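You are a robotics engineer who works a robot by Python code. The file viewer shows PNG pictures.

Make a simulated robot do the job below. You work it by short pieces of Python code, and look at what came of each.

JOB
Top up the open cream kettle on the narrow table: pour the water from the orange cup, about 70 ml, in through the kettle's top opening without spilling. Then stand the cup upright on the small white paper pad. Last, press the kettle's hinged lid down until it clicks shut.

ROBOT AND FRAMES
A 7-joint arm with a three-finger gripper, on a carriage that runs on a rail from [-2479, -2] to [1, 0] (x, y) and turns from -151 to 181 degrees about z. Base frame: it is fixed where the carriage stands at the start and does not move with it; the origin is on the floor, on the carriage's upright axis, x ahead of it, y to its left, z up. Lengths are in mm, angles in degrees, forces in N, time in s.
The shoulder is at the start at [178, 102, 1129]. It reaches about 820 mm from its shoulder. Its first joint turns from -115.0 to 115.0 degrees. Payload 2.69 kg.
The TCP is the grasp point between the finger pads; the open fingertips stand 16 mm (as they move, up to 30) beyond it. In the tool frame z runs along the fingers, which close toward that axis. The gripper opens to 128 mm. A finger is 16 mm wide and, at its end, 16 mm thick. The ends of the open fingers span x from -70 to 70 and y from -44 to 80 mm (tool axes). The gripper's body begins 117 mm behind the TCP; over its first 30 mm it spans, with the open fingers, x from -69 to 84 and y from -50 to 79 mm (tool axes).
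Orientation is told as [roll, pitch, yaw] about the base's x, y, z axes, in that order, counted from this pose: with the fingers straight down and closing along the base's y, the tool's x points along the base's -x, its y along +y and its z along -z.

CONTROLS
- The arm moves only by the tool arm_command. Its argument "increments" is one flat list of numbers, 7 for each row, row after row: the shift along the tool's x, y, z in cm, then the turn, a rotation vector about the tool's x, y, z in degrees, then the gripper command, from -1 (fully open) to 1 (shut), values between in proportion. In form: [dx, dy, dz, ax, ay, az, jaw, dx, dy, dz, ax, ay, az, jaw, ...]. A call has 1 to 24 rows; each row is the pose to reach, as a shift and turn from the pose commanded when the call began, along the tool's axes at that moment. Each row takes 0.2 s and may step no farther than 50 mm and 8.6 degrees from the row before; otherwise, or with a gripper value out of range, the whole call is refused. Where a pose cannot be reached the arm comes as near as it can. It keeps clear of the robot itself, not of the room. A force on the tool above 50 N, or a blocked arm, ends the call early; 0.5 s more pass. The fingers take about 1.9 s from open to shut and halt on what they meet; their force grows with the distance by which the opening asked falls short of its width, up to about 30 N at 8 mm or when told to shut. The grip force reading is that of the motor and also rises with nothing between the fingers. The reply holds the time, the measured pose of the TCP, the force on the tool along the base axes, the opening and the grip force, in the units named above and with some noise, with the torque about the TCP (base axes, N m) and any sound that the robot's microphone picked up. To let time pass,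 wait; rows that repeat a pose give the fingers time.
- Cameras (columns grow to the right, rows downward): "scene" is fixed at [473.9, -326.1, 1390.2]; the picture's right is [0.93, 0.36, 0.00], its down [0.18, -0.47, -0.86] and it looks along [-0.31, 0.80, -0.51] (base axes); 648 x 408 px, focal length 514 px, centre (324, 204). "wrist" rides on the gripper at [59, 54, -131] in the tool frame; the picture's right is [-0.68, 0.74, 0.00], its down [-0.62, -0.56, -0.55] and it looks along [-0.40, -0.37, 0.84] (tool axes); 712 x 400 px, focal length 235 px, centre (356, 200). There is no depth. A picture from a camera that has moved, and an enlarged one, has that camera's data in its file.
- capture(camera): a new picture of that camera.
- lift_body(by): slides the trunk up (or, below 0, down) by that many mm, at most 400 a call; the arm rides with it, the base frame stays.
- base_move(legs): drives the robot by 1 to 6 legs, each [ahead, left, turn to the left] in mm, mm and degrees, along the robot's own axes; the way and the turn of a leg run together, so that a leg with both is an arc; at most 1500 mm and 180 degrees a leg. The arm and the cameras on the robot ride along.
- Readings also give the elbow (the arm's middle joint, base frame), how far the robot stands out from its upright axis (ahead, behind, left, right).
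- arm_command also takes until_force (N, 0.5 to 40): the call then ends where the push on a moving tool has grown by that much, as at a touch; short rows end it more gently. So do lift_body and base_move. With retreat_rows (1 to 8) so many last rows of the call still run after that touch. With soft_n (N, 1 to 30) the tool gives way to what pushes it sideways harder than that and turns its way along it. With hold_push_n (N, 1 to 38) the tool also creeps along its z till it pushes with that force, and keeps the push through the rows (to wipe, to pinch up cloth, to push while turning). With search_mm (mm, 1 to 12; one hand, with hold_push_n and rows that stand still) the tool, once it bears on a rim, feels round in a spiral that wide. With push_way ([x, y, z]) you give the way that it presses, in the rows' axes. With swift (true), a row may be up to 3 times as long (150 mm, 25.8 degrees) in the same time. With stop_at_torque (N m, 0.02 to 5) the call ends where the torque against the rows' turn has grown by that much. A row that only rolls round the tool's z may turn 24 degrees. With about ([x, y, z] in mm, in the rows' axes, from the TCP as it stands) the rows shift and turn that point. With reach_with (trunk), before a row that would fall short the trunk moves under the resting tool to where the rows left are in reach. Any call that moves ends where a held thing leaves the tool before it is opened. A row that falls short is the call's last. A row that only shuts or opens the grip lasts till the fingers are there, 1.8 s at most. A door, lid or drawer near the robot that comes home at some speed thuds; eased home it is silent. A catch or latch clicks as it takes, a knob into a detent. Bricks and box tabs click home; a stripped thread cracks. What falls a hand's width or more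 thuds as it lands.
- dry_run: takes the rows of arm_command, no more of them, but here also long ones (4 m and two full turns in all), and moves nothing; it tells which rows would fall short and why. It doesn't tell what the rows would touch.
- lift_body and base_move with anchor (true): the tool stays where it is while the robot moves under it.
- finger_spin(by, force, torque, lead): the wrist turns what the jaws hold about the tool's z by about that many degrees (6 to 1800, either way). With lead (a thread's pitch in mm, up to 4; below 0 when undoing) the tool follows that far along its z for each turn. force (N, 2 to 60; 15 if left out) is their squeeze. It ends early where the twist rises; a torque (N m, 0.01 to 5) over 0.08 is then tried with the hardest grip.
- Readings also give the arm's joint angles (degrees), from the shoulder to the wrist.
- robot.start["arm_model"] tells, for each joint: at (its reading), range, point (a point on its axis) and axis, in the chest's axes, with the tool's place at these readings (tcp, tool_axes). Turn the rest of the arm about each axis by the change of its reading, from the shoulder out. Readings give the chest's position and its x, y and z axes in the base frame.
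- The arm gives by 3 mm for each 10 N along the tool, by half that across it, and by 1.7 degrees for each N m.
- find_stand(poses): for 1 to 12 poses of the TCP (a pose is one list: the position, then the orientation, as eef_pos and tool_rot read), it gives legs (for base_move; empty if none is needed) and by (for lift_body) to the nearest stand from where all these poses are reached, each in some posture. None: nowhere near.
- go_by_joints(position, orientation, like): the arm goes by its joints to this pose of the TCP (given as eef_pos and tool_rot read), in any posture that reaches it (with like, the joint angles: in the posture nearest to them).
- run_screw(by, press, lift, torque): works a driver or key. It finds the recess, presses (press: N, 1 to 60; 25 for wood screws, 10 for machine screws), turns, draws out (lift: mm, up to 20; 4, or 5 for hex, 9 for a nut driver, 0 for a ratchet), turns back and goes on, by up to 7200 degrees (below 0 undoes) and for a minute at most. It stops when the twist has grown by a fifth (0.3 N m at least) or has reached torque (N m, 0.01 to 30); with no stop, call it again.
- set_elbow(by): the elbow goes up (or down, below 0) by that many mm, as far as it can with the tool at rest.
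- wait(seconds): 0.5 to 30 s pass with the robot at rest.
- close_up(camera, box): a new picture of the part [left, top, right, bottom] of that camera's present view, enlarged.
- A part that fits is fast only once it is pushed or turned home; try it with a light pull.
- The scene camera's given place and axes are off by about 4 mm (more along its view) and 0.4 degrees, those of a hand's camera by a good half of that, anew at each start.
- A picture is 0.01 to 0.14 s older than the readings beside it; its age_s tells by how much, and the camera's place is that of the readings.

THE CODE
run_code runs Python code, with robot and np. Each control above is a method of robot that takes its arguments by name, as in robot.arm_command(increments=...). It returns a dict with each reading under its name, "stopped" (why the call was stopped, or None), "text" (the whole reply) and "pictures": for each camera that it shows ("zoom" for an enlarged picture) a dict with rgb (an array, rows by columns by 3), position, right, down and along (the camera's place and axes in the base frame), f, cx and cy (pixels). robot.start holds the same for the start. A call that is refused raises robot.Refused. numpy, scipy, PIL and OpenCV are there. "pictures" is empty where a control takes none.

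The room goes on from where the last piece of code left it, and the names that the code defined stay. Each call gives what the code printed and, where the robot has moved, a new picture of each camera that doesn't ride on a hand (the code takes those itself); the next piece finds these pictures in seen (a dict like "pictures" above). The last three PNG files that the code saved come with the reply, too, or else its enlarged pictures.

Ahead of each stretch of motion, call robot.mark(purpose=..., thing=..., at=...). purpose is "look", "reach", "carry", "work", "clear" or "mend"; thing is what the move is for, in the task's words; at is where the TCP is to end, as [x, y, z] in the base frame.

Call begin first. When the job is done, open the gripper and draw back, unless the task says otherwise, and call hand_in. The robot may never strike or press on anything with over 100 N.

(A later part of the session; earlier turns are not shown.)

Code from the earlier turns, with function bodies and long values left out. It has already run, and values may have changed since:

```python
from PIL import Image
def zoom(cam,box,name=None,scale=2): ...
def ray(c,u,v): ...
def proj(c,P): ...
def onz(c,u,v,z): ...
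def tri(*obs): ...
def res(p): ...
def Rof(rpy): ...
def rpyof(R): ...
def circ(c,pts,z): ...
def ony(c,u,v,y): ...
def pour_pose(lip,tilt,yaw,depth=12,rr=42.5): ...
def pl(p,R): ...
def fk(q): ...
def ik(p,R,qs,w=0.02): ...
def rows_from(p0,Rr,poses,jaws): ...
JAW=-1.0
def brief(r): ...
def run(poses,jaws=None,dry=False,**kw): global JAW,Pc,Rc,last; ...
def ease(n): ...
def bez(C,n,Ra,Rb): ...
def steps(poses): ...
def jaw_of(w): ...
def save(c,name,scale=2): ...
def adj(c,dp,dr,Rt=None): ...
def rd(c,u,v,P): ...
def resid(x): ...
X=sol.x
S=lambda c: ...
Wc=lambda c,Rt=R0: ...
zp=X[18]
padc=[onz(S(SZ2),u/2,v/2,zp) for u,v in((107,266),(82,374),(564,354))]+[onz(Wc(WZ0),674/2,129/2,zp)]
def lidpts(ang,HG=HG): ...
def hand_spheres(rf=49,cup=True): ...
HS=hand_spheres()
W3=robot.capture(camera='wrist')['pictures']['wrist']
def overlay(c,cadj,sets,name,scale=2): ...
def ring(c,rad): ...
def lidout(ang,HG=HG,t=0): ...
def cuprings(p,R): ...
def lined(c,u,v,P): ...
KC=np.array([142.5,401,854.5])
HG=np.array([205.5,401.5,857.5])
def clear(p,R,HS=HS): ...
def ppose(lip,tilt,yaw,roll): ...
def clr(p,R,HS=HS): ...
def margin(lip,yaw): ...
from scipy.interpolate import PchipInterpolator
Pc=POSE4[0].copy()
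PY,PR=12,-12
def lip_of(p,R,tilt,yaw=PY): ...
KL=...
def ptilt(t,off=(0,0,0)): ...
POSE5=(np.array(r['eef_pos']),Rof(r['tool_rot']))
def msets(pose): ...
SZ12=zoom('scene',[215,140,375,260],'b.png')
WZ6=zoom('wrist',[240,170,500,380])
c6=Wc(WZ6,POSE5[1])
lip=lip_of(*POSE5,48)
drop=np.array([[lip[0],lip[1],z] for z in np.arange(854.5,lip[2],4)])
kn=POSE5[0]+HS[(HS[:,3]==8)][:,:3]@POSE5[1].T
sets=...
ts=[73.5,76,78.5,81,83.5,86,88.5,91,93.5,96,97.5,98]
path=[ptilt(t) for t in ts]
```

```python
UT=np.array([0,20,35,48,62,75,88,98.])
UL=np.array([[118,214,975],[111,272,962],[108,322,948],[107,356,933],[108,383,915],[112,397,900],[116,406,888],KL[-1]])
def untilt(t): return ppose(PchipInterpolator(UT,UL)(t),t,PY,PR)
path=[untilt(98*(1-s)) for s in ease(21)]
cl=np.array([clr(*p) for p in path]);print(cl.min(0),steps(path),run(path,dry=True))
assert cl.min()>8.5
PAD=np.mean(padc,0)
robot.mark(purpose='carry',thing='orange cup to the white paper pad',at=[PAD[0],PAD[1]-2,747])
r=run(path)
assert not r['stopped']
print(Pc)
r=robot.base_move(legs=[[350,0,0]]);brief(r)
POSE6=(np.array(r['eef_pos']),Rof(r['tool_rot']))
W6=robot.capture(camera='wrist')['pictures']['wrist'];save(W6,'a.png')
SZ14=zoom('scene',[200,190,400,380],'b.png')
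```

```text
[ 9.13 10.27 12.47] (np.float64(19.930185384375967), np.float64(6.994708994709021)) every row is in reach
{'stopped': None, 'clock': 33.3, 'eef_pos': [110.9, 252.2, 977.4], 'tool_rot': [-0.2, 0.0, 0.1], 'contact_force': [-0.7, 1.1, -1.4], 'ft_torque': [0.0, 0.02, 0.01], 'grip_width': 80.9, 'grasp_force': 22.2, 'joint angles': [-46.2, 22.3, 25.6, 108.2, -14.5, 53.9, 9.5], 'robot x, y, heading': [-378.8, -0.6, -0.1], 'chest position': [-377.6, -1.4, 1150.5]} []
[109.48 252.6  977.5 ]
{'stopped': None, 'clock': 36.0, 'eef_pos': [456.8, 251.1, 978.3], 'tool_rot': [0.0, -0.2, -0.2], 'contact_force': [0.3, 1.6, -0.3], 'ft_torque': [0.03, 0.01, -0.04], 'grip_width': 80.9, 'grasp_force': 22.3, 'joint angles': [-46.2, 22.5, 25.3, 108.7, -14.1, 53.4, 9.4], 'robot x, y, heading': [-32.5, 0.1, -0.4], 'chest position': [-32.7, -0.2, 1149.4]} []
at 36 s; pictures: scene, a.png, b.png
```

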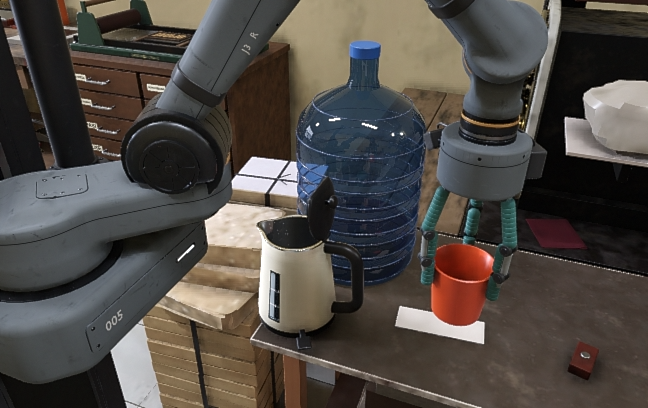

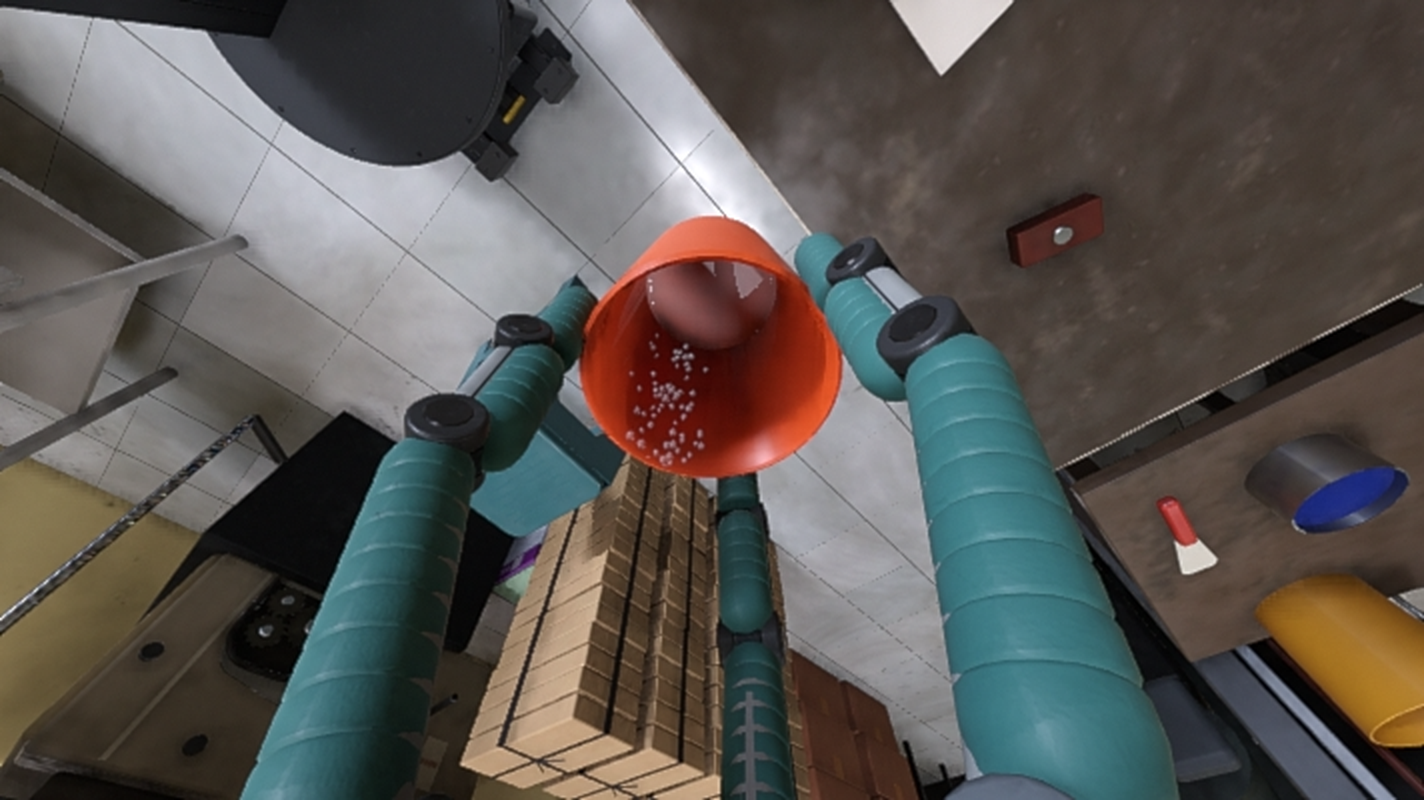

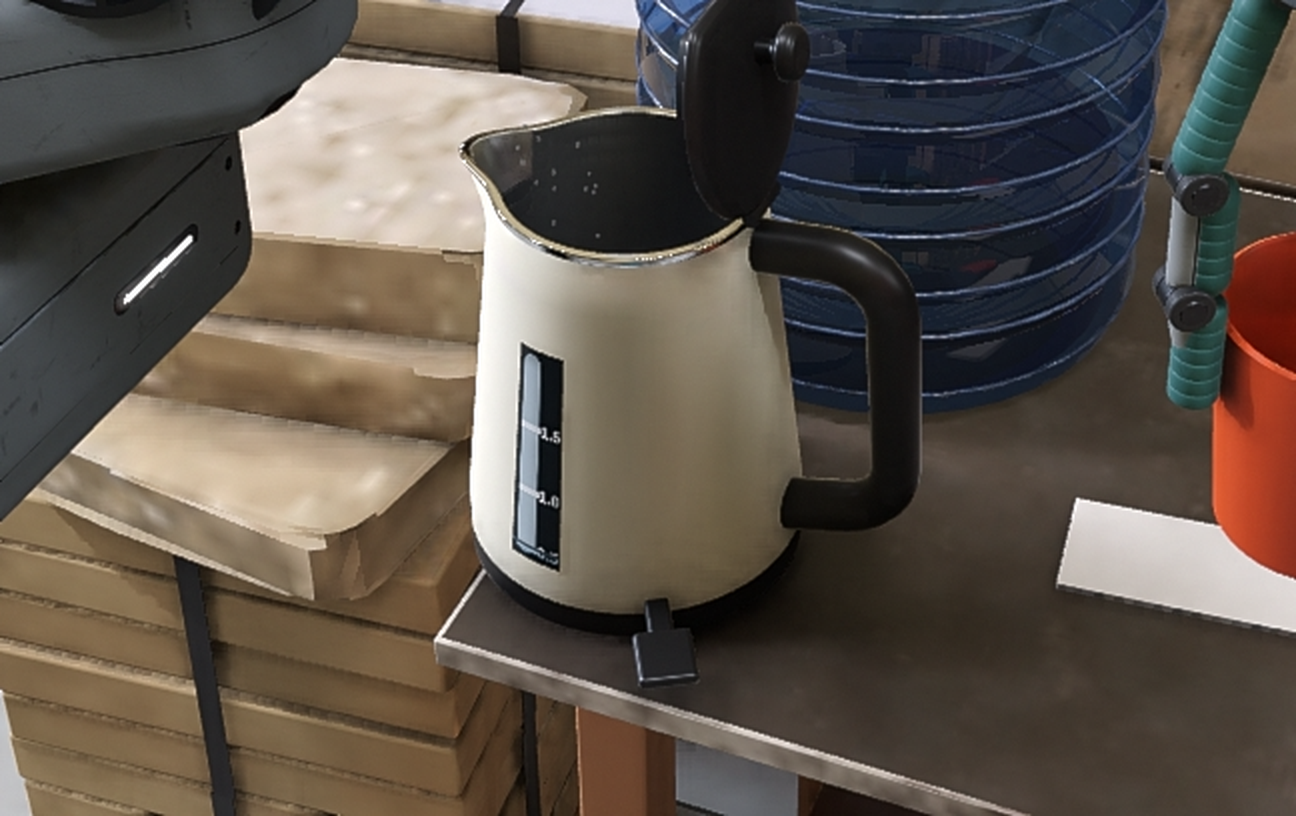

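```python
WZ8=zoom('wrist',[285,100,430,245],'a.png')
SZ15=zoom('scene',[385,230,525,355],'b.png')
c=Wc(W6,POSE6[1]);print(onz(c,941/2,75/2,zp),padc[3],onz(c,1063/2,235/2,X[21]),X[19:22])
A=np.hstack([W3['rgb'][100:245,285:430],W6['rgb'][100:245,285:430]]);Image.fromarray(A).resize((1450,725),Image.LANCZOS).save('c.png')
```

```text
[513.01 444.69 660.86] [512.26 443.99 660.86] [685.81 461.63 682.78] [684.96 460.85 682.78]
at 36 s; pictures: a.png, b.png, c.png
```

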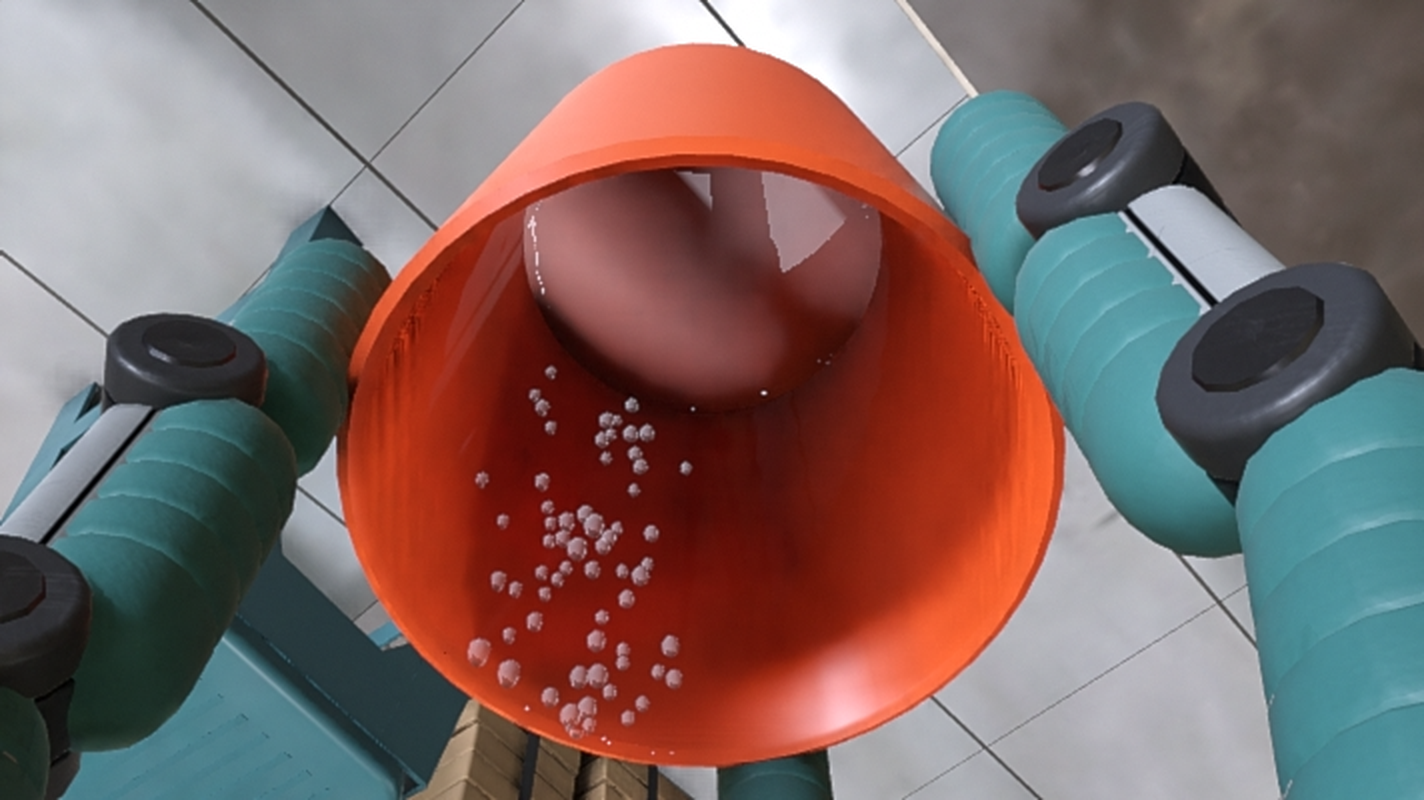

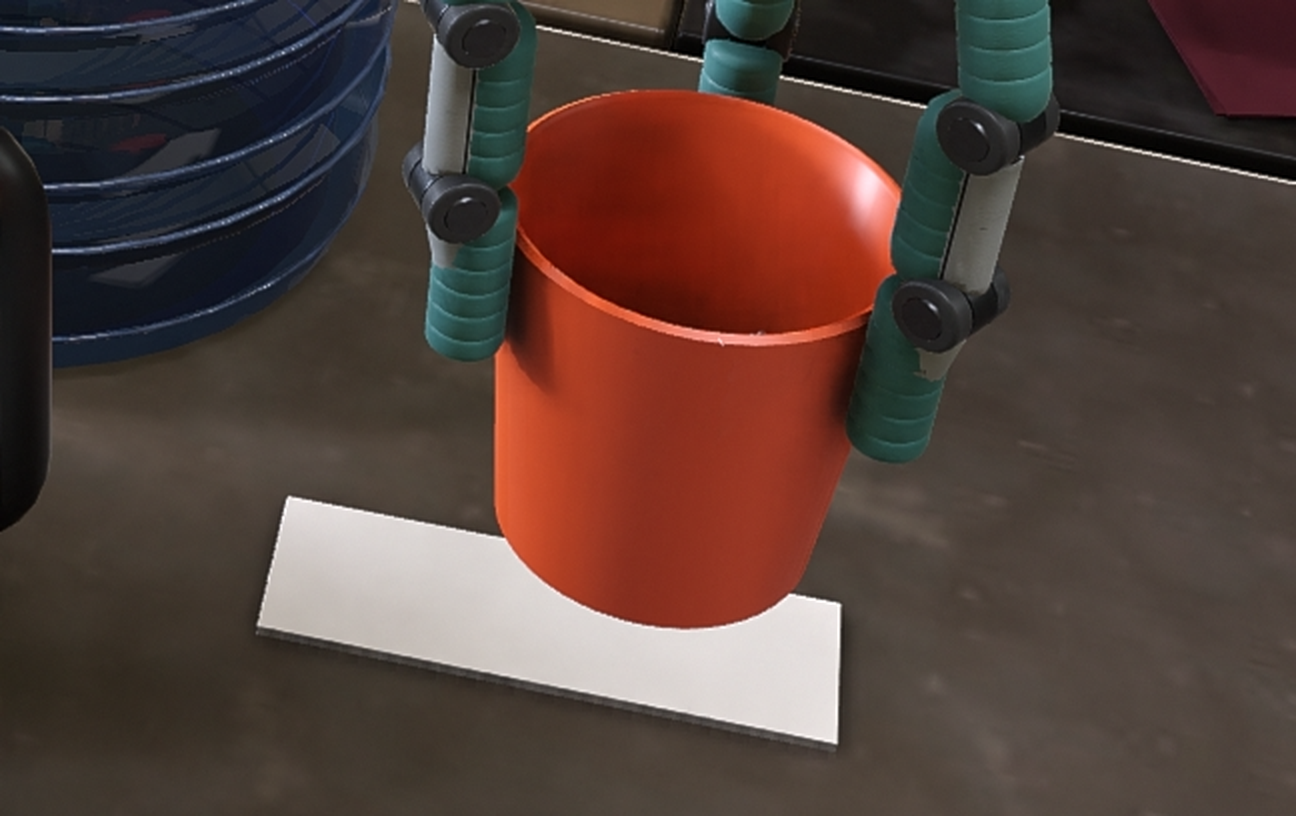

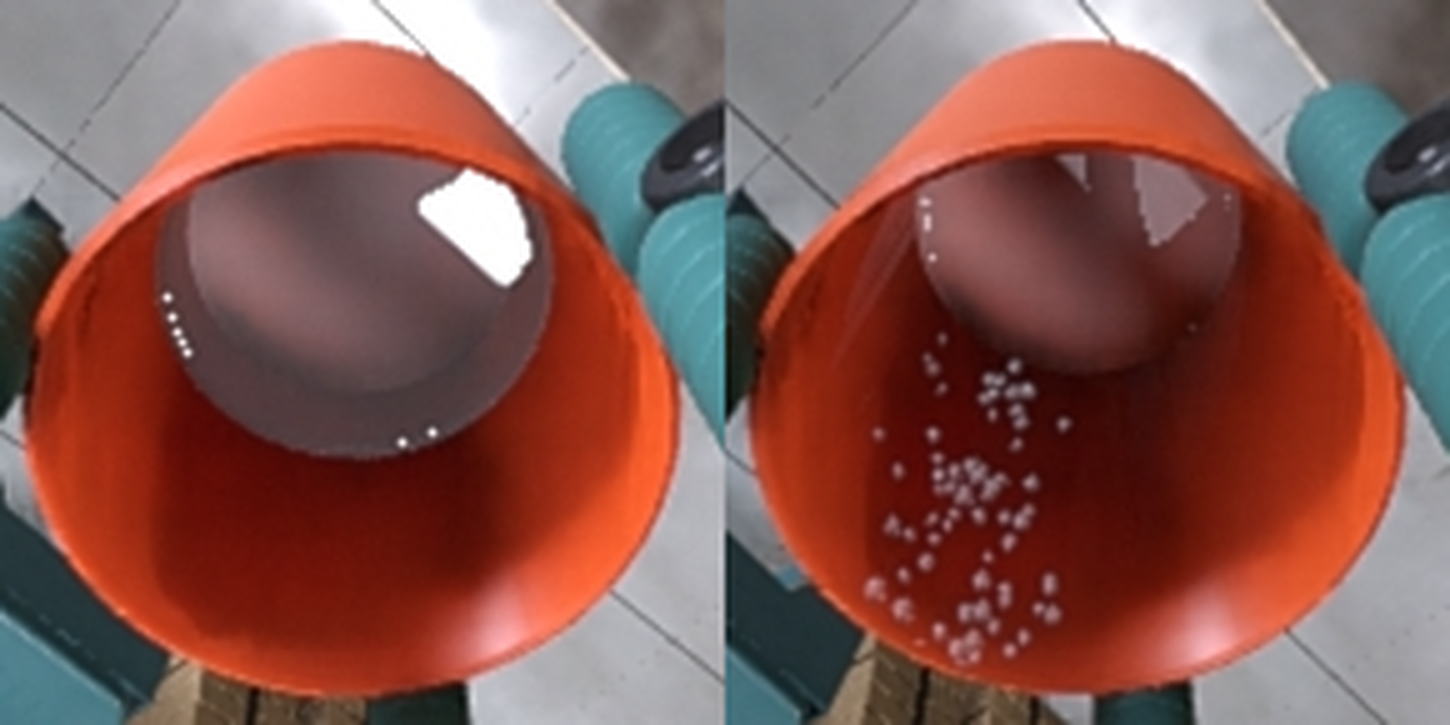

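```python
Pc=POSE6[0].copy();Rc=POSE6[1].copy()
R30=Rof([0,0,30])
tgt=np.array([426,466,759.])
path=bez([Pc,[432,440,950],tgt+[0,0,100],tgt],13,Rc,R30)
print(steps(path),run(path,dry=True),np.array([clr(*p) for p in path]).min(0))
r=run(path)
POSE7=(np.array(r['eef_pos']),Rof(r['tool_rot']))
W7=robot.capture(camera='wrist')['pictures']['wrist']
WZ9=zoom('wrist',[230,0,480,250]);SZ16=zoom('scene',[385,255,500,355])
sets=[(ring([*PAD[:2],zp],33.8),(0,255,0)),(cuprings(*POSE7),(0,255,255)),(padc,(255,0,0))]
overlay(WZ9,Wc(WZ9,POSE7[1]),sets,'a.png');overlay(SZ16,S(SZ16),sets,'b.png')
```

```text
(np.float64(39.880133187357565), np.float64(3.4778168642395855)) every row is in reach [117.27 135.33  45.27]
{'stopped': None, 'clock': 38.9, 'eef_pos': [426.2, 467.4, 758.6], 'tool_rot': [0.0, 0.1, 30.2], 'contact_force': [0.2, -0.2, -0.1], 'ft_torque': [0.01, 0.02, -0.04], 'grip_width': 80.9, 'grasp_force': 22.2, 'joint angles': [-53.2, 4.4, 73.2, 68.3, -11.6, 44.9, 6.4], 'robot x, y, heading': [-32.3, 0.1, -0.4], 'chest position': [-32.4, 0.0, 1149.4]} []
at 39 s; pictures: scene, a.png, b.png
```

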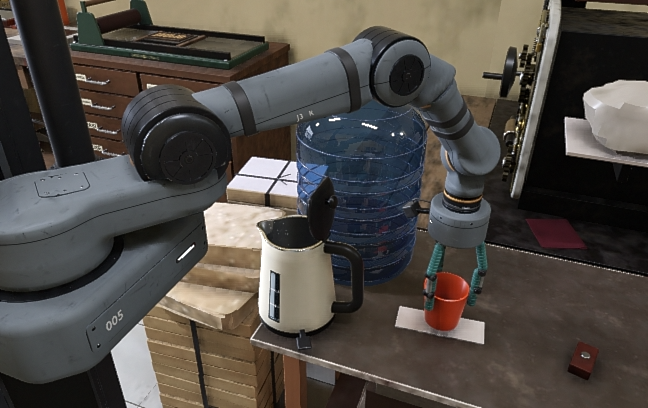

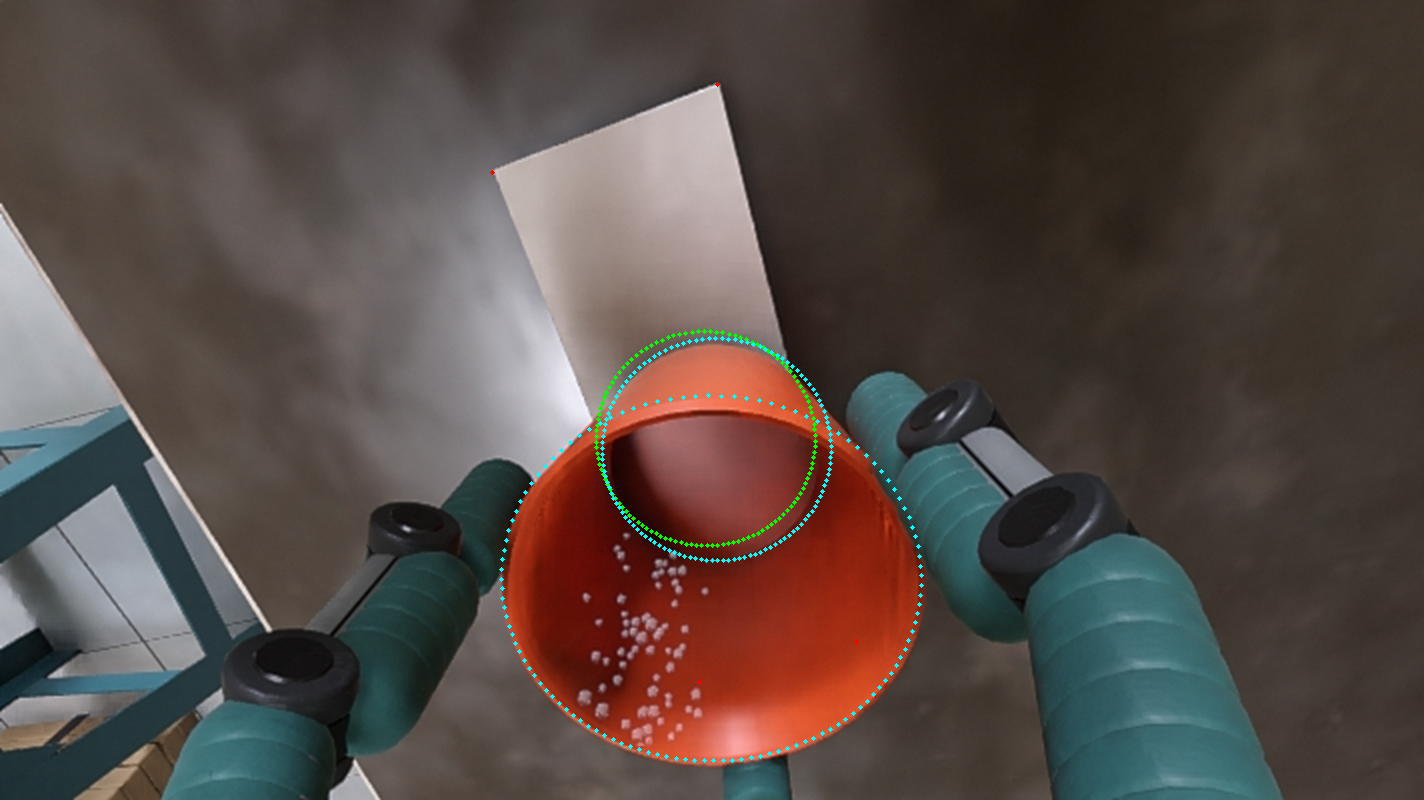

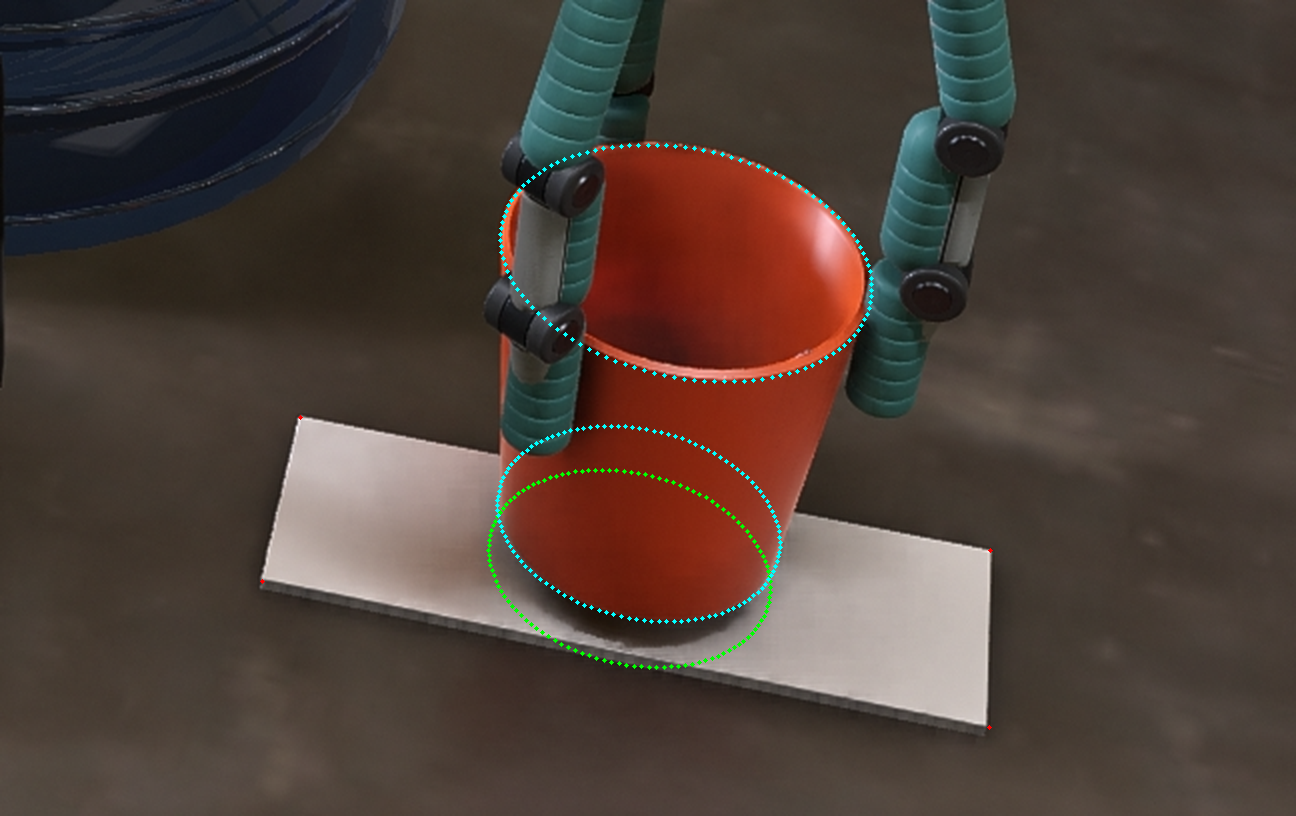

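```python
path=[(Pc+[0,dy,dz],Rc) for dy,dz in((-1.5,-3),(-2.8,-6),(-3,-8.5),(-3,-10),(-3,-11),(-3,-12),(-3,-13),(-3,-13.8),(-3,-14.6))]
r=run(path,until_force=3)
print(r['text'])
SZ16=zoom('scene',[385,255,500,355]);overlay(SZ16,S(SZ16),[(ring([*PAD[:2],zp],33.8),(0,255,0))],'b.png')
```

```text
{'stopped': "stopped in row 9: the force on the tool changed by as much as was asked; the commanded pose now lies on the row's line, as far along as the tool got", 'clock': 41.1, 'eef_pos': [425.6, 464.5, 746.9], 'tool_rot': [0.0, 0.1, 30.2], 'contact_force': [0.4, 0.3, 1.5], 'ft_torque': [-0.02, -0.02, 0.02], 'grip_width': 80.9, 'grasp_force': 22.3, 'joint angles': [-53.1, 4.6, 74.6, 68.6, -11.0, 42.9, 6.8], 'robot x, y, heading': [-32.3, 0.1, -0.4], 'chest position': [-32.4, -0.3, 1149.3]} []
clock: 41.1
eef_pos: [425.6, 464.5, 746.9]
tool_rot: [0.0, 0.1, 30.2]
contact_force: [0.4, 0.3, 1.5]
ft_torque: [-0.02, -0.02, 0.02]
grip_width: 80.9
grasp_force: 22.3
joint angles: [-53.1, 4.6, 74.6, 68.6, -11.0, 42.9, 6.8]
elbow: [312.8, 337.0, 1189.4]
joints allow a turn about the tool's z of: [180.0, -180.0]
trunk travel left (down, up): [-767.0, 223.0]
robot x, y, heading: [-32.3, 0.1, -0.4]
stands out: [523.0, 2658.0, 536.0, 218.0]
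chest position: [-32.4, -0.3, 1149.3]
chest axes: [[1.0, -0.0062, 0.0001], [0.0062, 1.0, 0.0001], [-0.0001, -0.0001, 1.0]]
stopped in row 9: the force on the tool changed by as much as was asked; the commanded pose now lies on the row's line, as far along as the tool got
at 41 s; pictures: scene, b.png
```

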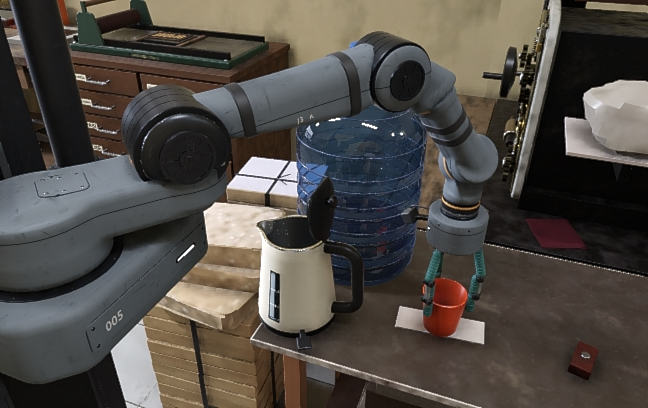

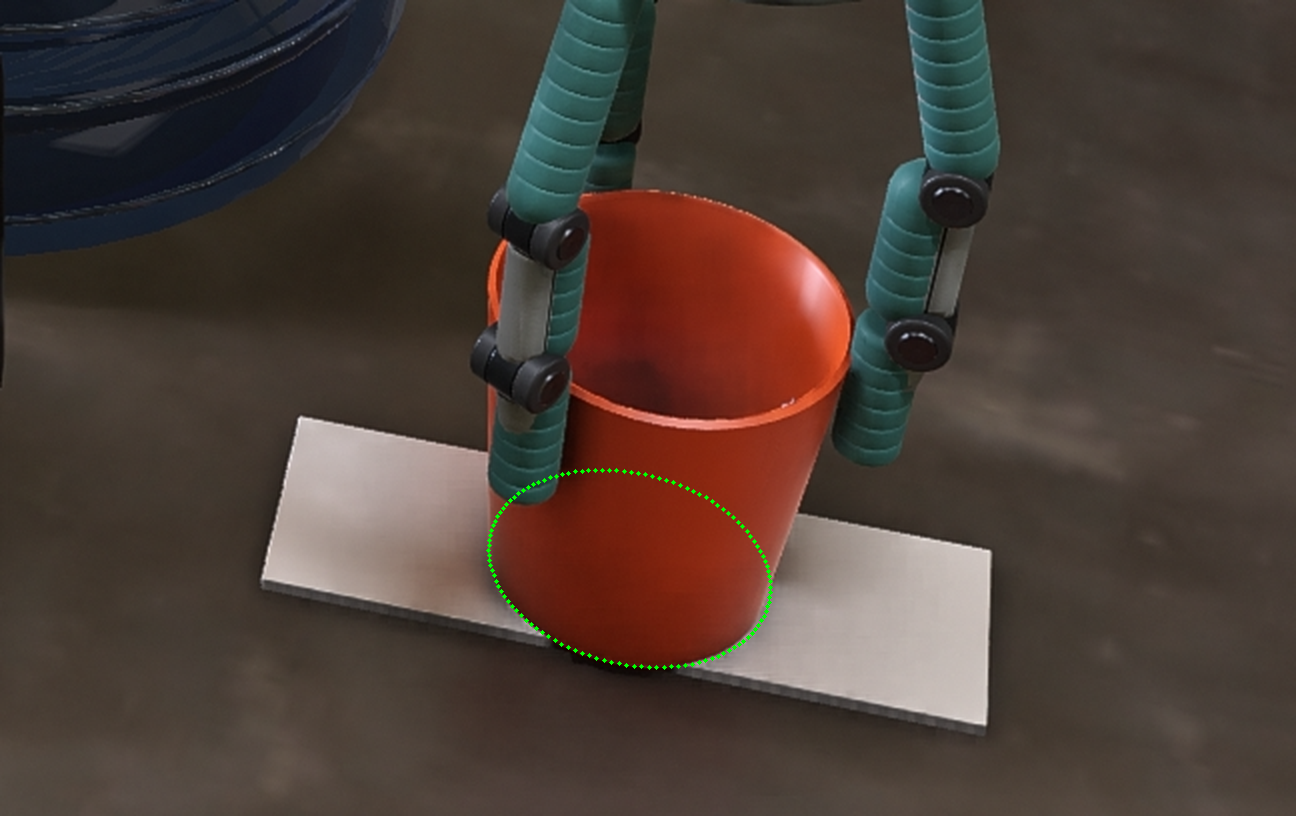

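```python
robot.mark(purpose='clear',thing='orange cup',at=Pc.tolist())
r=run([(Pc,Rc)],jaw_of(106))
pre=np.array([240,370,967.])
path=bez([Pc,Pc+[0,0,170],[345,400,967],pre],16,Rc,R30)
zs=np.array([p[0][2] for p in path]);i0=int(np.argmax(zs>810))
jw=[JAW]*i0+list(np.minimum(1,np.linspace(JAW+.2,JAW+.2*(16-i0),16-i0)))
print(steps(path),i0,[p[0].round(0).tolist() for p in path[:6]],np.round(jw,2),run(path,jw,dry=True))
H0=hand_spheres(61,False);print(np.array([clr(*p,H0) for p in path[:11]]).min(0))
assert r['grip_width']>100
robot.mark(purpose='reach',thing="kettle's hinged lid",at=pre.tolist())
r=run(path,jw)
POSE8=(np.array(r['eef_pos']),Rof(r['tool_rot']))
WZ10=zoom('wrist',[200,30,520,300]);SZ17=zoom('scene',[255,140,395,265])
sets=[(ring(KC,58.3),(0,255,0)),(lidout(80,HG,5),(255,255,0)),(POSE8[0]+np.array([[9.3*np.cos(a),9.3*np.sin(a),28] for a in np.radians([90,210,330])])@POSE8[1].T,(255,0,0))]
overlay(WZ10,Wc(WZ10,POSE8[1]),sets,'a.png');overlay(SZ17,S(SZ17),sets,'b.png')
```

```text
{'stopped': None, 'clock': 41.9, 'eef_pos': [423.5, 462.1, 747.0], 'tool_rot': [0.0, 0.1, 30.2], 'contact_force': [0.6, 0.0, -0.2], 'ft_torque': [-0.02, 0.0, 0.01], 'grip_width': 105.2, 'grasp_force': 0.0, 'joint angles': [-53.2, 4.6, 74.4, 69.0, -10.9, 42.6, 6.9], 'robot x, y, heading': [-32.3, 0.1, -0.4], 'chest position': [-32.4, -0.2, 1149.4]} []
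(np.float64(32.291256455598855), np.float64(0.020853952164855052)) 4 [[426.0, 464.0, 751.0], [425.0, 464.0, 762.0], [425.0, 464.0, 779.0], [422.0, 462.0, 801.0], [418.0, 459.0, 827.0], [411.0, 454.0, 854.0]] [-0.65 -0.65 -0.65 -0.65 -0.45 -0.25 -0.05  0.15  0.35  0.55  0.75  0.95
  1.    1.    1.    1.  ] every row is in reach
[ 73.04 110.26  43.91]
{'stopped': None, 'clock': 45.6, 'eef_pos': [239.5, 369.6, 968.0], 'tool_rot': [0.0, 0.1, 29.8], 'contact_force': [-0.4, -0.4, -0.3], 'ft_torque': [-0.03, 0.03, -0.01], 'grip_width': 2.3, 'grasp_force': 30.5, 'joint angles': [-62.3, 2.8, 14.7, 130.4, -10.5, 40.7, 18.7], 'robot x, y, heading': [-32.3, 0.1, -0.4], 'chest position': [-32.3, -0.2, 1149.4]} []
at 46 s; pictures: scene, a.png, b.png
```

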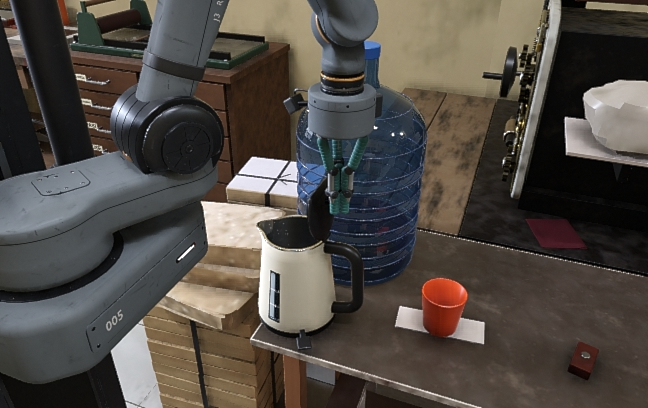

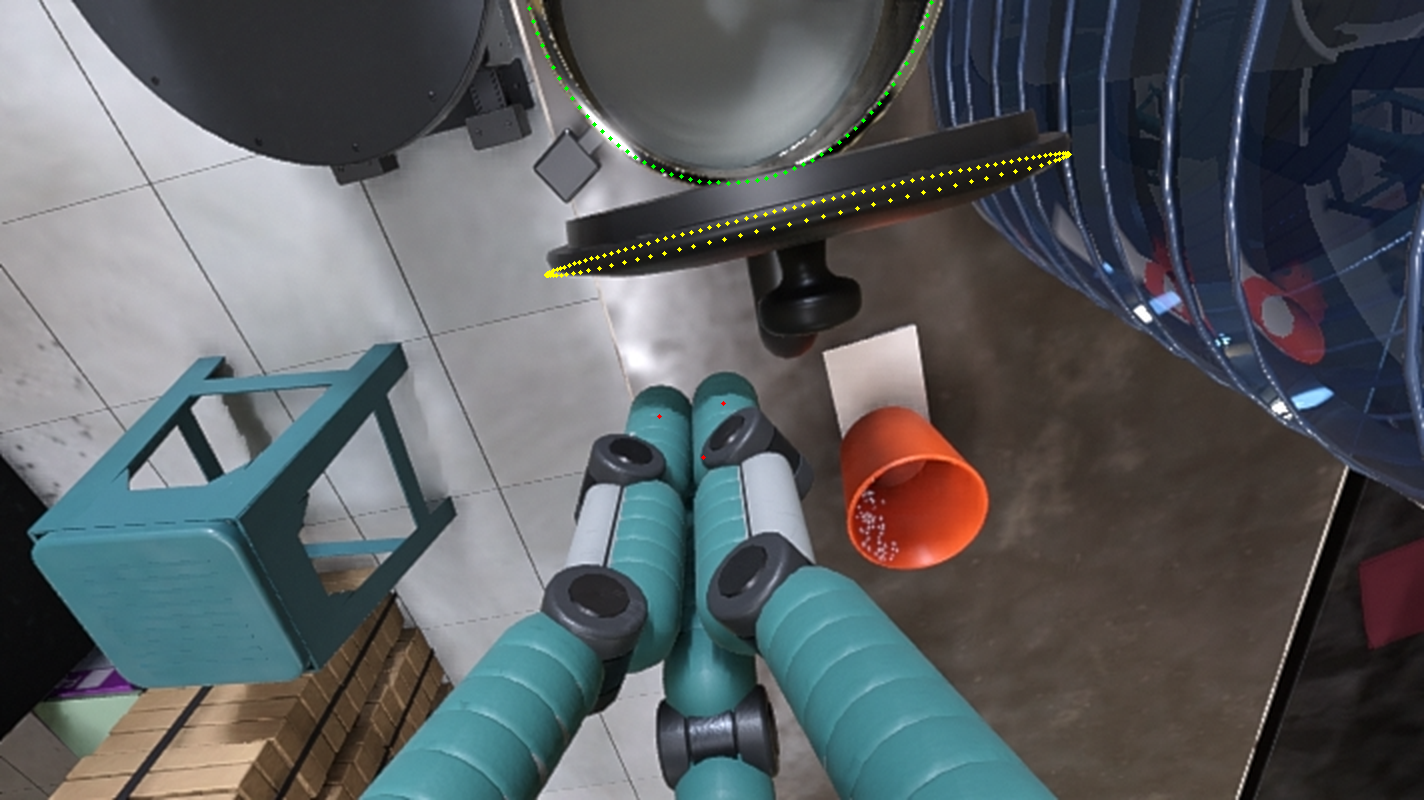

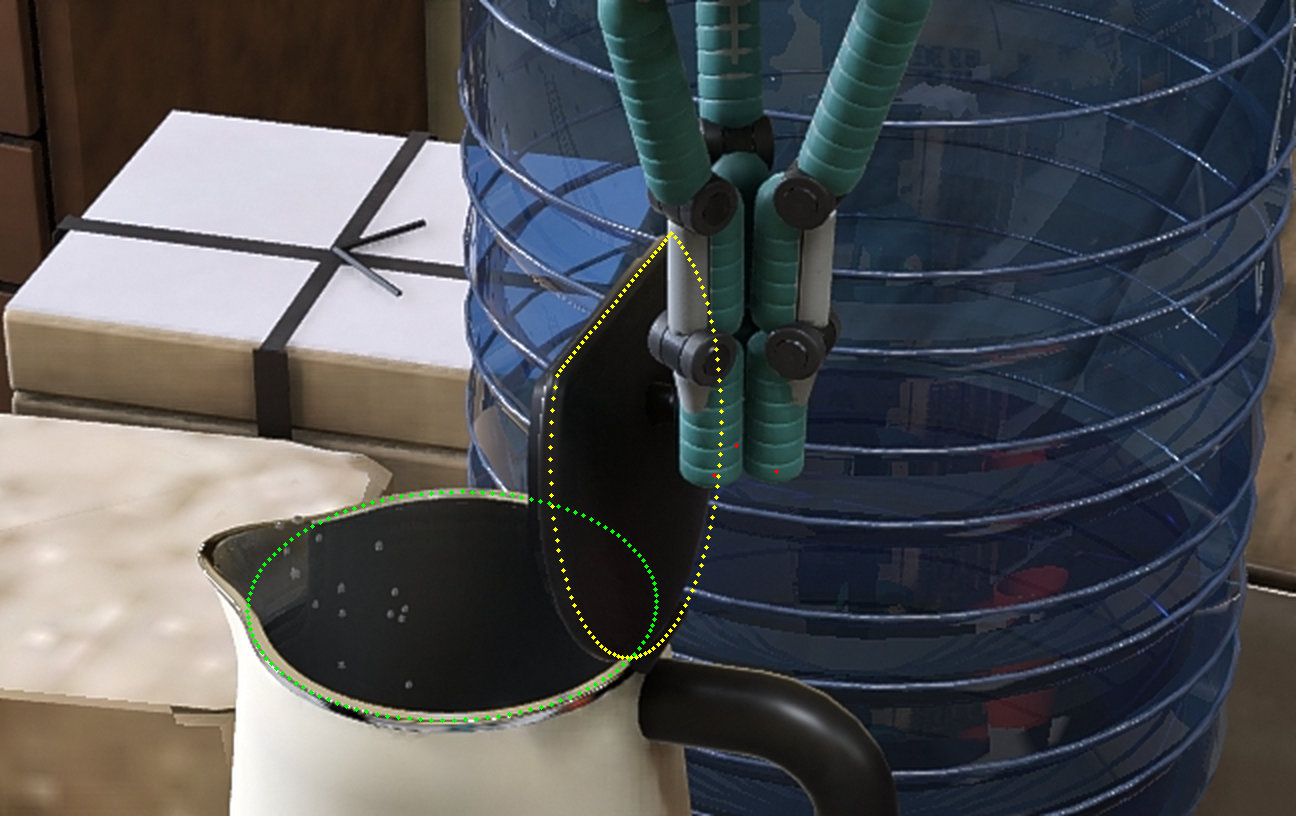

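```python
def lidtcp(a,s=88,y=369.5):
    a=np.radians(a);e=np.array([-np.cos(a),0,np.sin(a)]);n=np.array([np.sin(a),0,np.cos(a)])
    p=HG+e*s+n*8.5+[9.1,0,24.5];p[1]=y;return p
Q=np.array([Pc]+[lidtcp(a) for a in np.linspace(84,12,60)]);L=np.r_[0,np.cumsum(np.linalg.norm(np.diff(Q,axis=0),axis=1))]
path=[(np.array([np.interp(s*L[-1],L,Q[:,k]) for k in range(3)]),R30) for s in ease(17)]
print(steps(path),run(path+[(lidtcp(-3),R30)],dry=True),lidtcp(0))
robot.mark(purpose='work',thing="kettle's hinged lid",at=lidtcp(0).tolist())
r=run(path)
WZ10=zoom('wrist',[200,30,520,300],'a.png');SZ17=zoom('scene',[235,150,375,275],'b.png')
```

```text
(np.float64(12.105705962675582), np.float64(8.96911072321727e-18)) every row is in reach [126.6 369.5 890.5]
{'stopped': None, 'clock': 49.3, 'eef_pos': [128.3, 366.3, 907.2], 'tool_rot': [0.0, 0.1, 29.8], 'contact_force': [0.7, -0.2, -0.4], 'ft_torque': [-0.01, 0.01, -0.01], 'grip_width': 2.3, 'grasp_force': 29.9, 'joint angles': [-78.8, 6.5, 20.9, 145.2, -4.0, 16.2, 38.0], 'robot x, y, heading': [-32.3, 0.1, -0.4], 'chest position': [-32.4, -0.2, 1149.3]} ['heard: click']
at 49 s; pictures: scene, a.png, b.png
```

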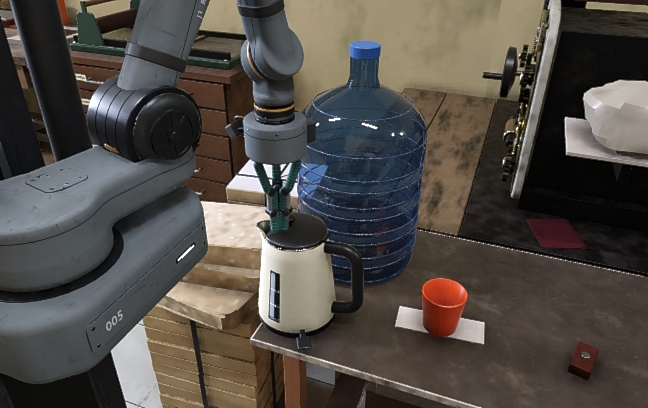

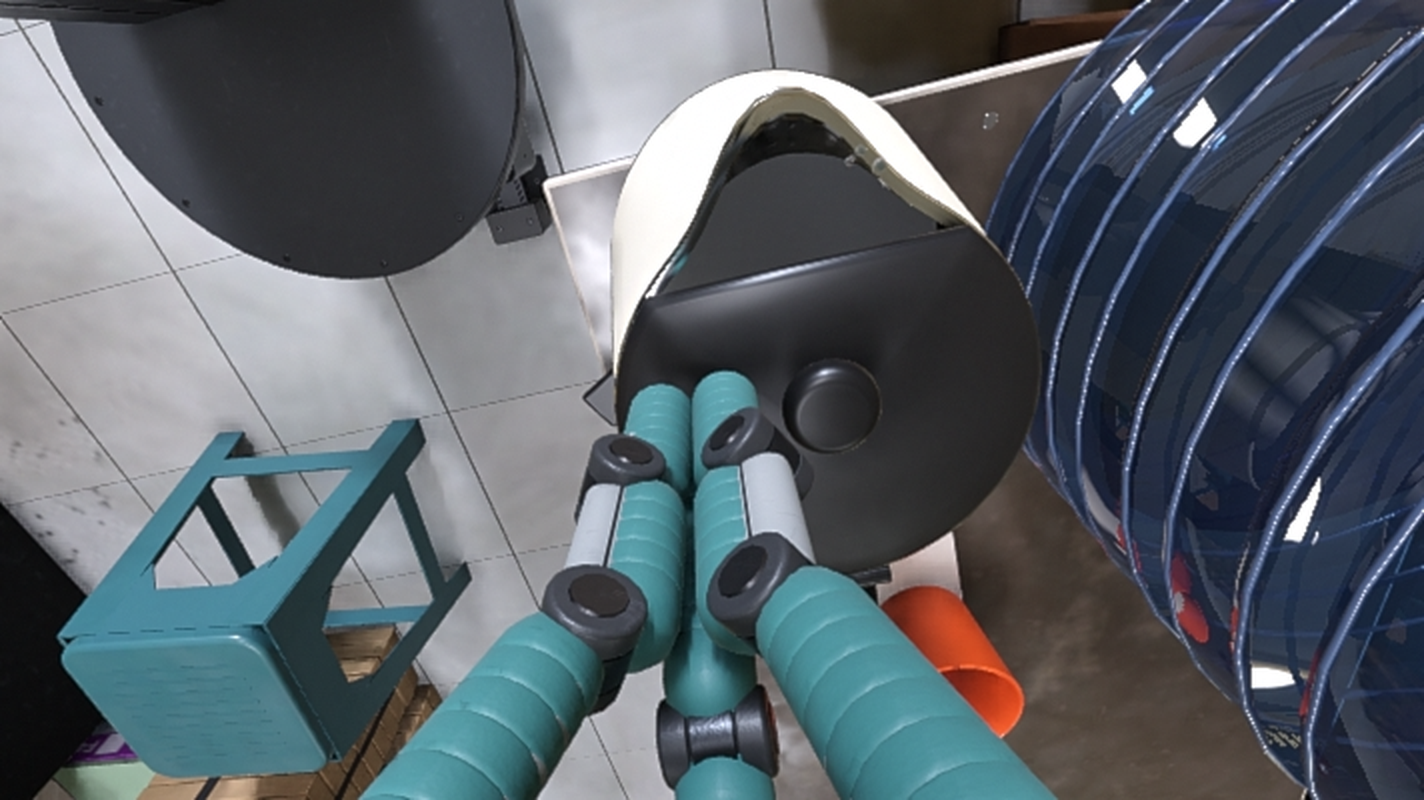

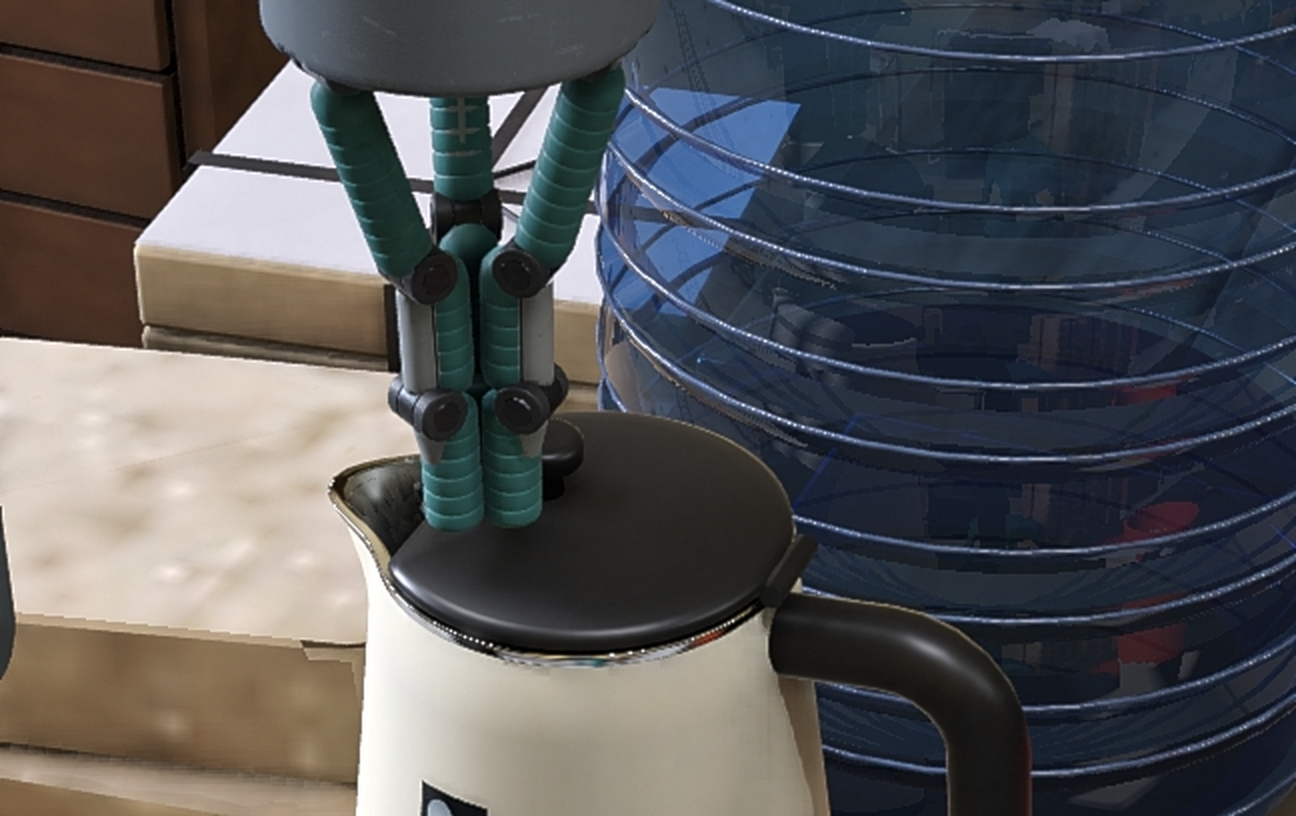

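```python
path=[(np.array([129,370.5,z]),R30) for z in(904,899.5,895.5,893,891.5,890,889,888,887,886,885,884,883)]
r=run(path,until_force=12);print(r['text'])
SZ18=zoom('scene',[235,150,375,275],'b.png')
```

```text
{'stopped': "stopped in row 9: the force on the tool changed by as much as was asked; the commanded pose now lies on the row's line, as far along as the tool got", 'clock': 51.5, 'eef_pos': [129.6, 368.0, 892.5], 'tool_rot': [0.0, 0.0, 29.8], 'contact_force': [0.4, 0.2, 1.6], 'ft_torque': [0.05, -0.04, 0.0], 'grip_width': 2.3, 'grasp_force': 30.0, 'joint angles': [-79.2, 6.7, 24.7, 145.4, -2.7, 11.5, 39.3], 'robot x, y, heading': [-32.3, 0.1, -0.4], 'chest position': [-32.3, -0.5, 1149.2]} []
clock: 51.5
eef_pos: [129.6, 368.0, 892.5]
tool_rot: [0.0, 0.0, 29.8]
contact_force: [0.4, 0.2, 1.6]
ft_torque: [0.05, -0.04, 0.0]
grip_width: 2.3
grasp_force: 30.0
joint angles: [-79.2, 6.7, 24.7, 145.4, -2.7, 11.5, 39.3]
elbow: [106.0, 297.6, 1397.0]
joints allow a turn about the tool's z of: [150.0, -230.0]
trunk travel left (down, up): [-767.0, 223.0]
robot x, y, heading: [-32.3, 0.1, -0.4]
stands out: [244.0, 2658.0, 440.0, 219.0]
chest position: [-32.3, -0.5, 1149.2]
chest axes: [[1.0, -0.0062, -0.0001], [0.0062, 1.0, 0.0003], [0.0001, -0.0003, 1.0]]
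stopped in row 9: the force on the tool changed by as much as was asked; the commanded pose now lies on the row's line, as far along as the tool got
at 52 s; pictures: scene, b.png
```

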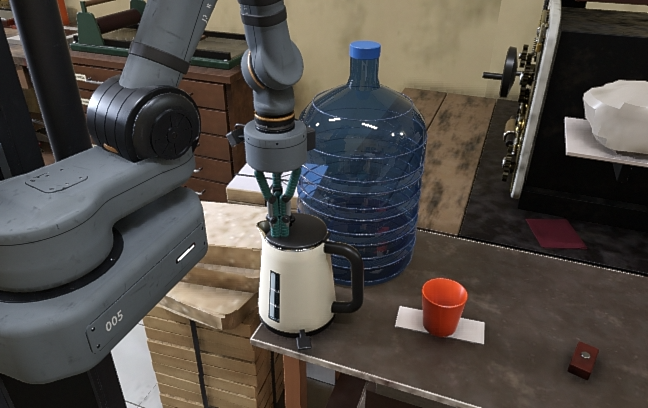

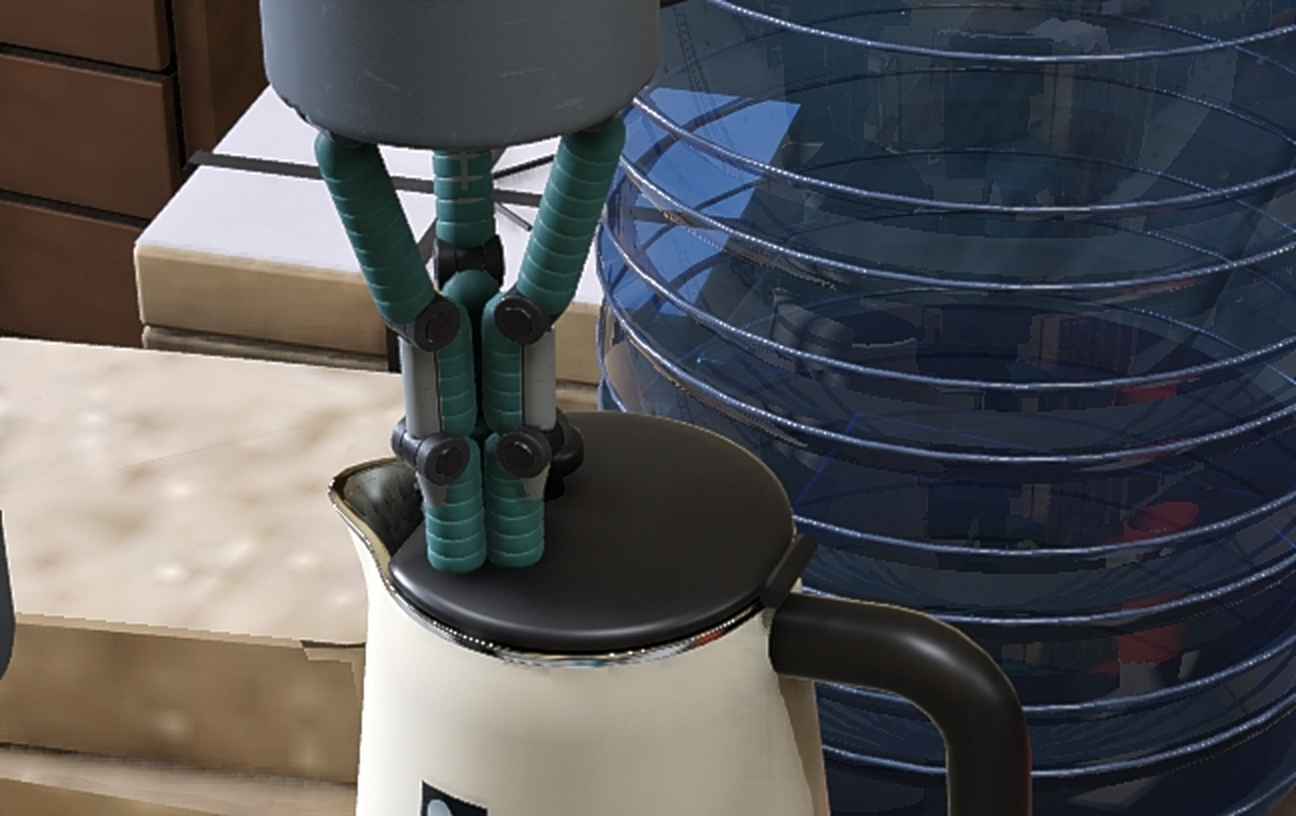

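```python
end=np.array([215,330,1050.])
path=bez([Pc,Pc+[0,0,95],end],11,Rc,Rc)
jw=[1,1,1]+list(np.linspace(.75,-1,8))
print(run(path,jw,dry=True))
robot.mark(purpose='clear',thing="kettle's hinged lid",at=end.tolist())
r=run(path,jw)
save(robot.capture(camera='wrist')['pictures']['wrist'],'a.png')
zoom('scene',[240,195,500,375],'b.png');zoom('scene',[250,200,350,265],'c.png');
```

```text
every row is in reach
{'stopped': None, 'clock': 54.2, 'eef_pos': [211.5, 332.3, 1048.1], 'tool_rot': [0.3, -0.3, 29.9], 'contact_force': [1.1, 0.3, -0.2], 'ft_torque': [0.02, 0.02, -0.01], 'grip_width': 127.4, 'grasp_force': 0.0, 'joint angles': [-62.9, 2.9, -4.4, 130.8, -16.6, 62.3, 12.7], 'robot x, y, heading': [-32.3, 0.1, -0.4], 'chest position': [-32.4, -0.3, 1149.3]} []
at 54 s; pictures: scene, a.png, b.png, c.png
```

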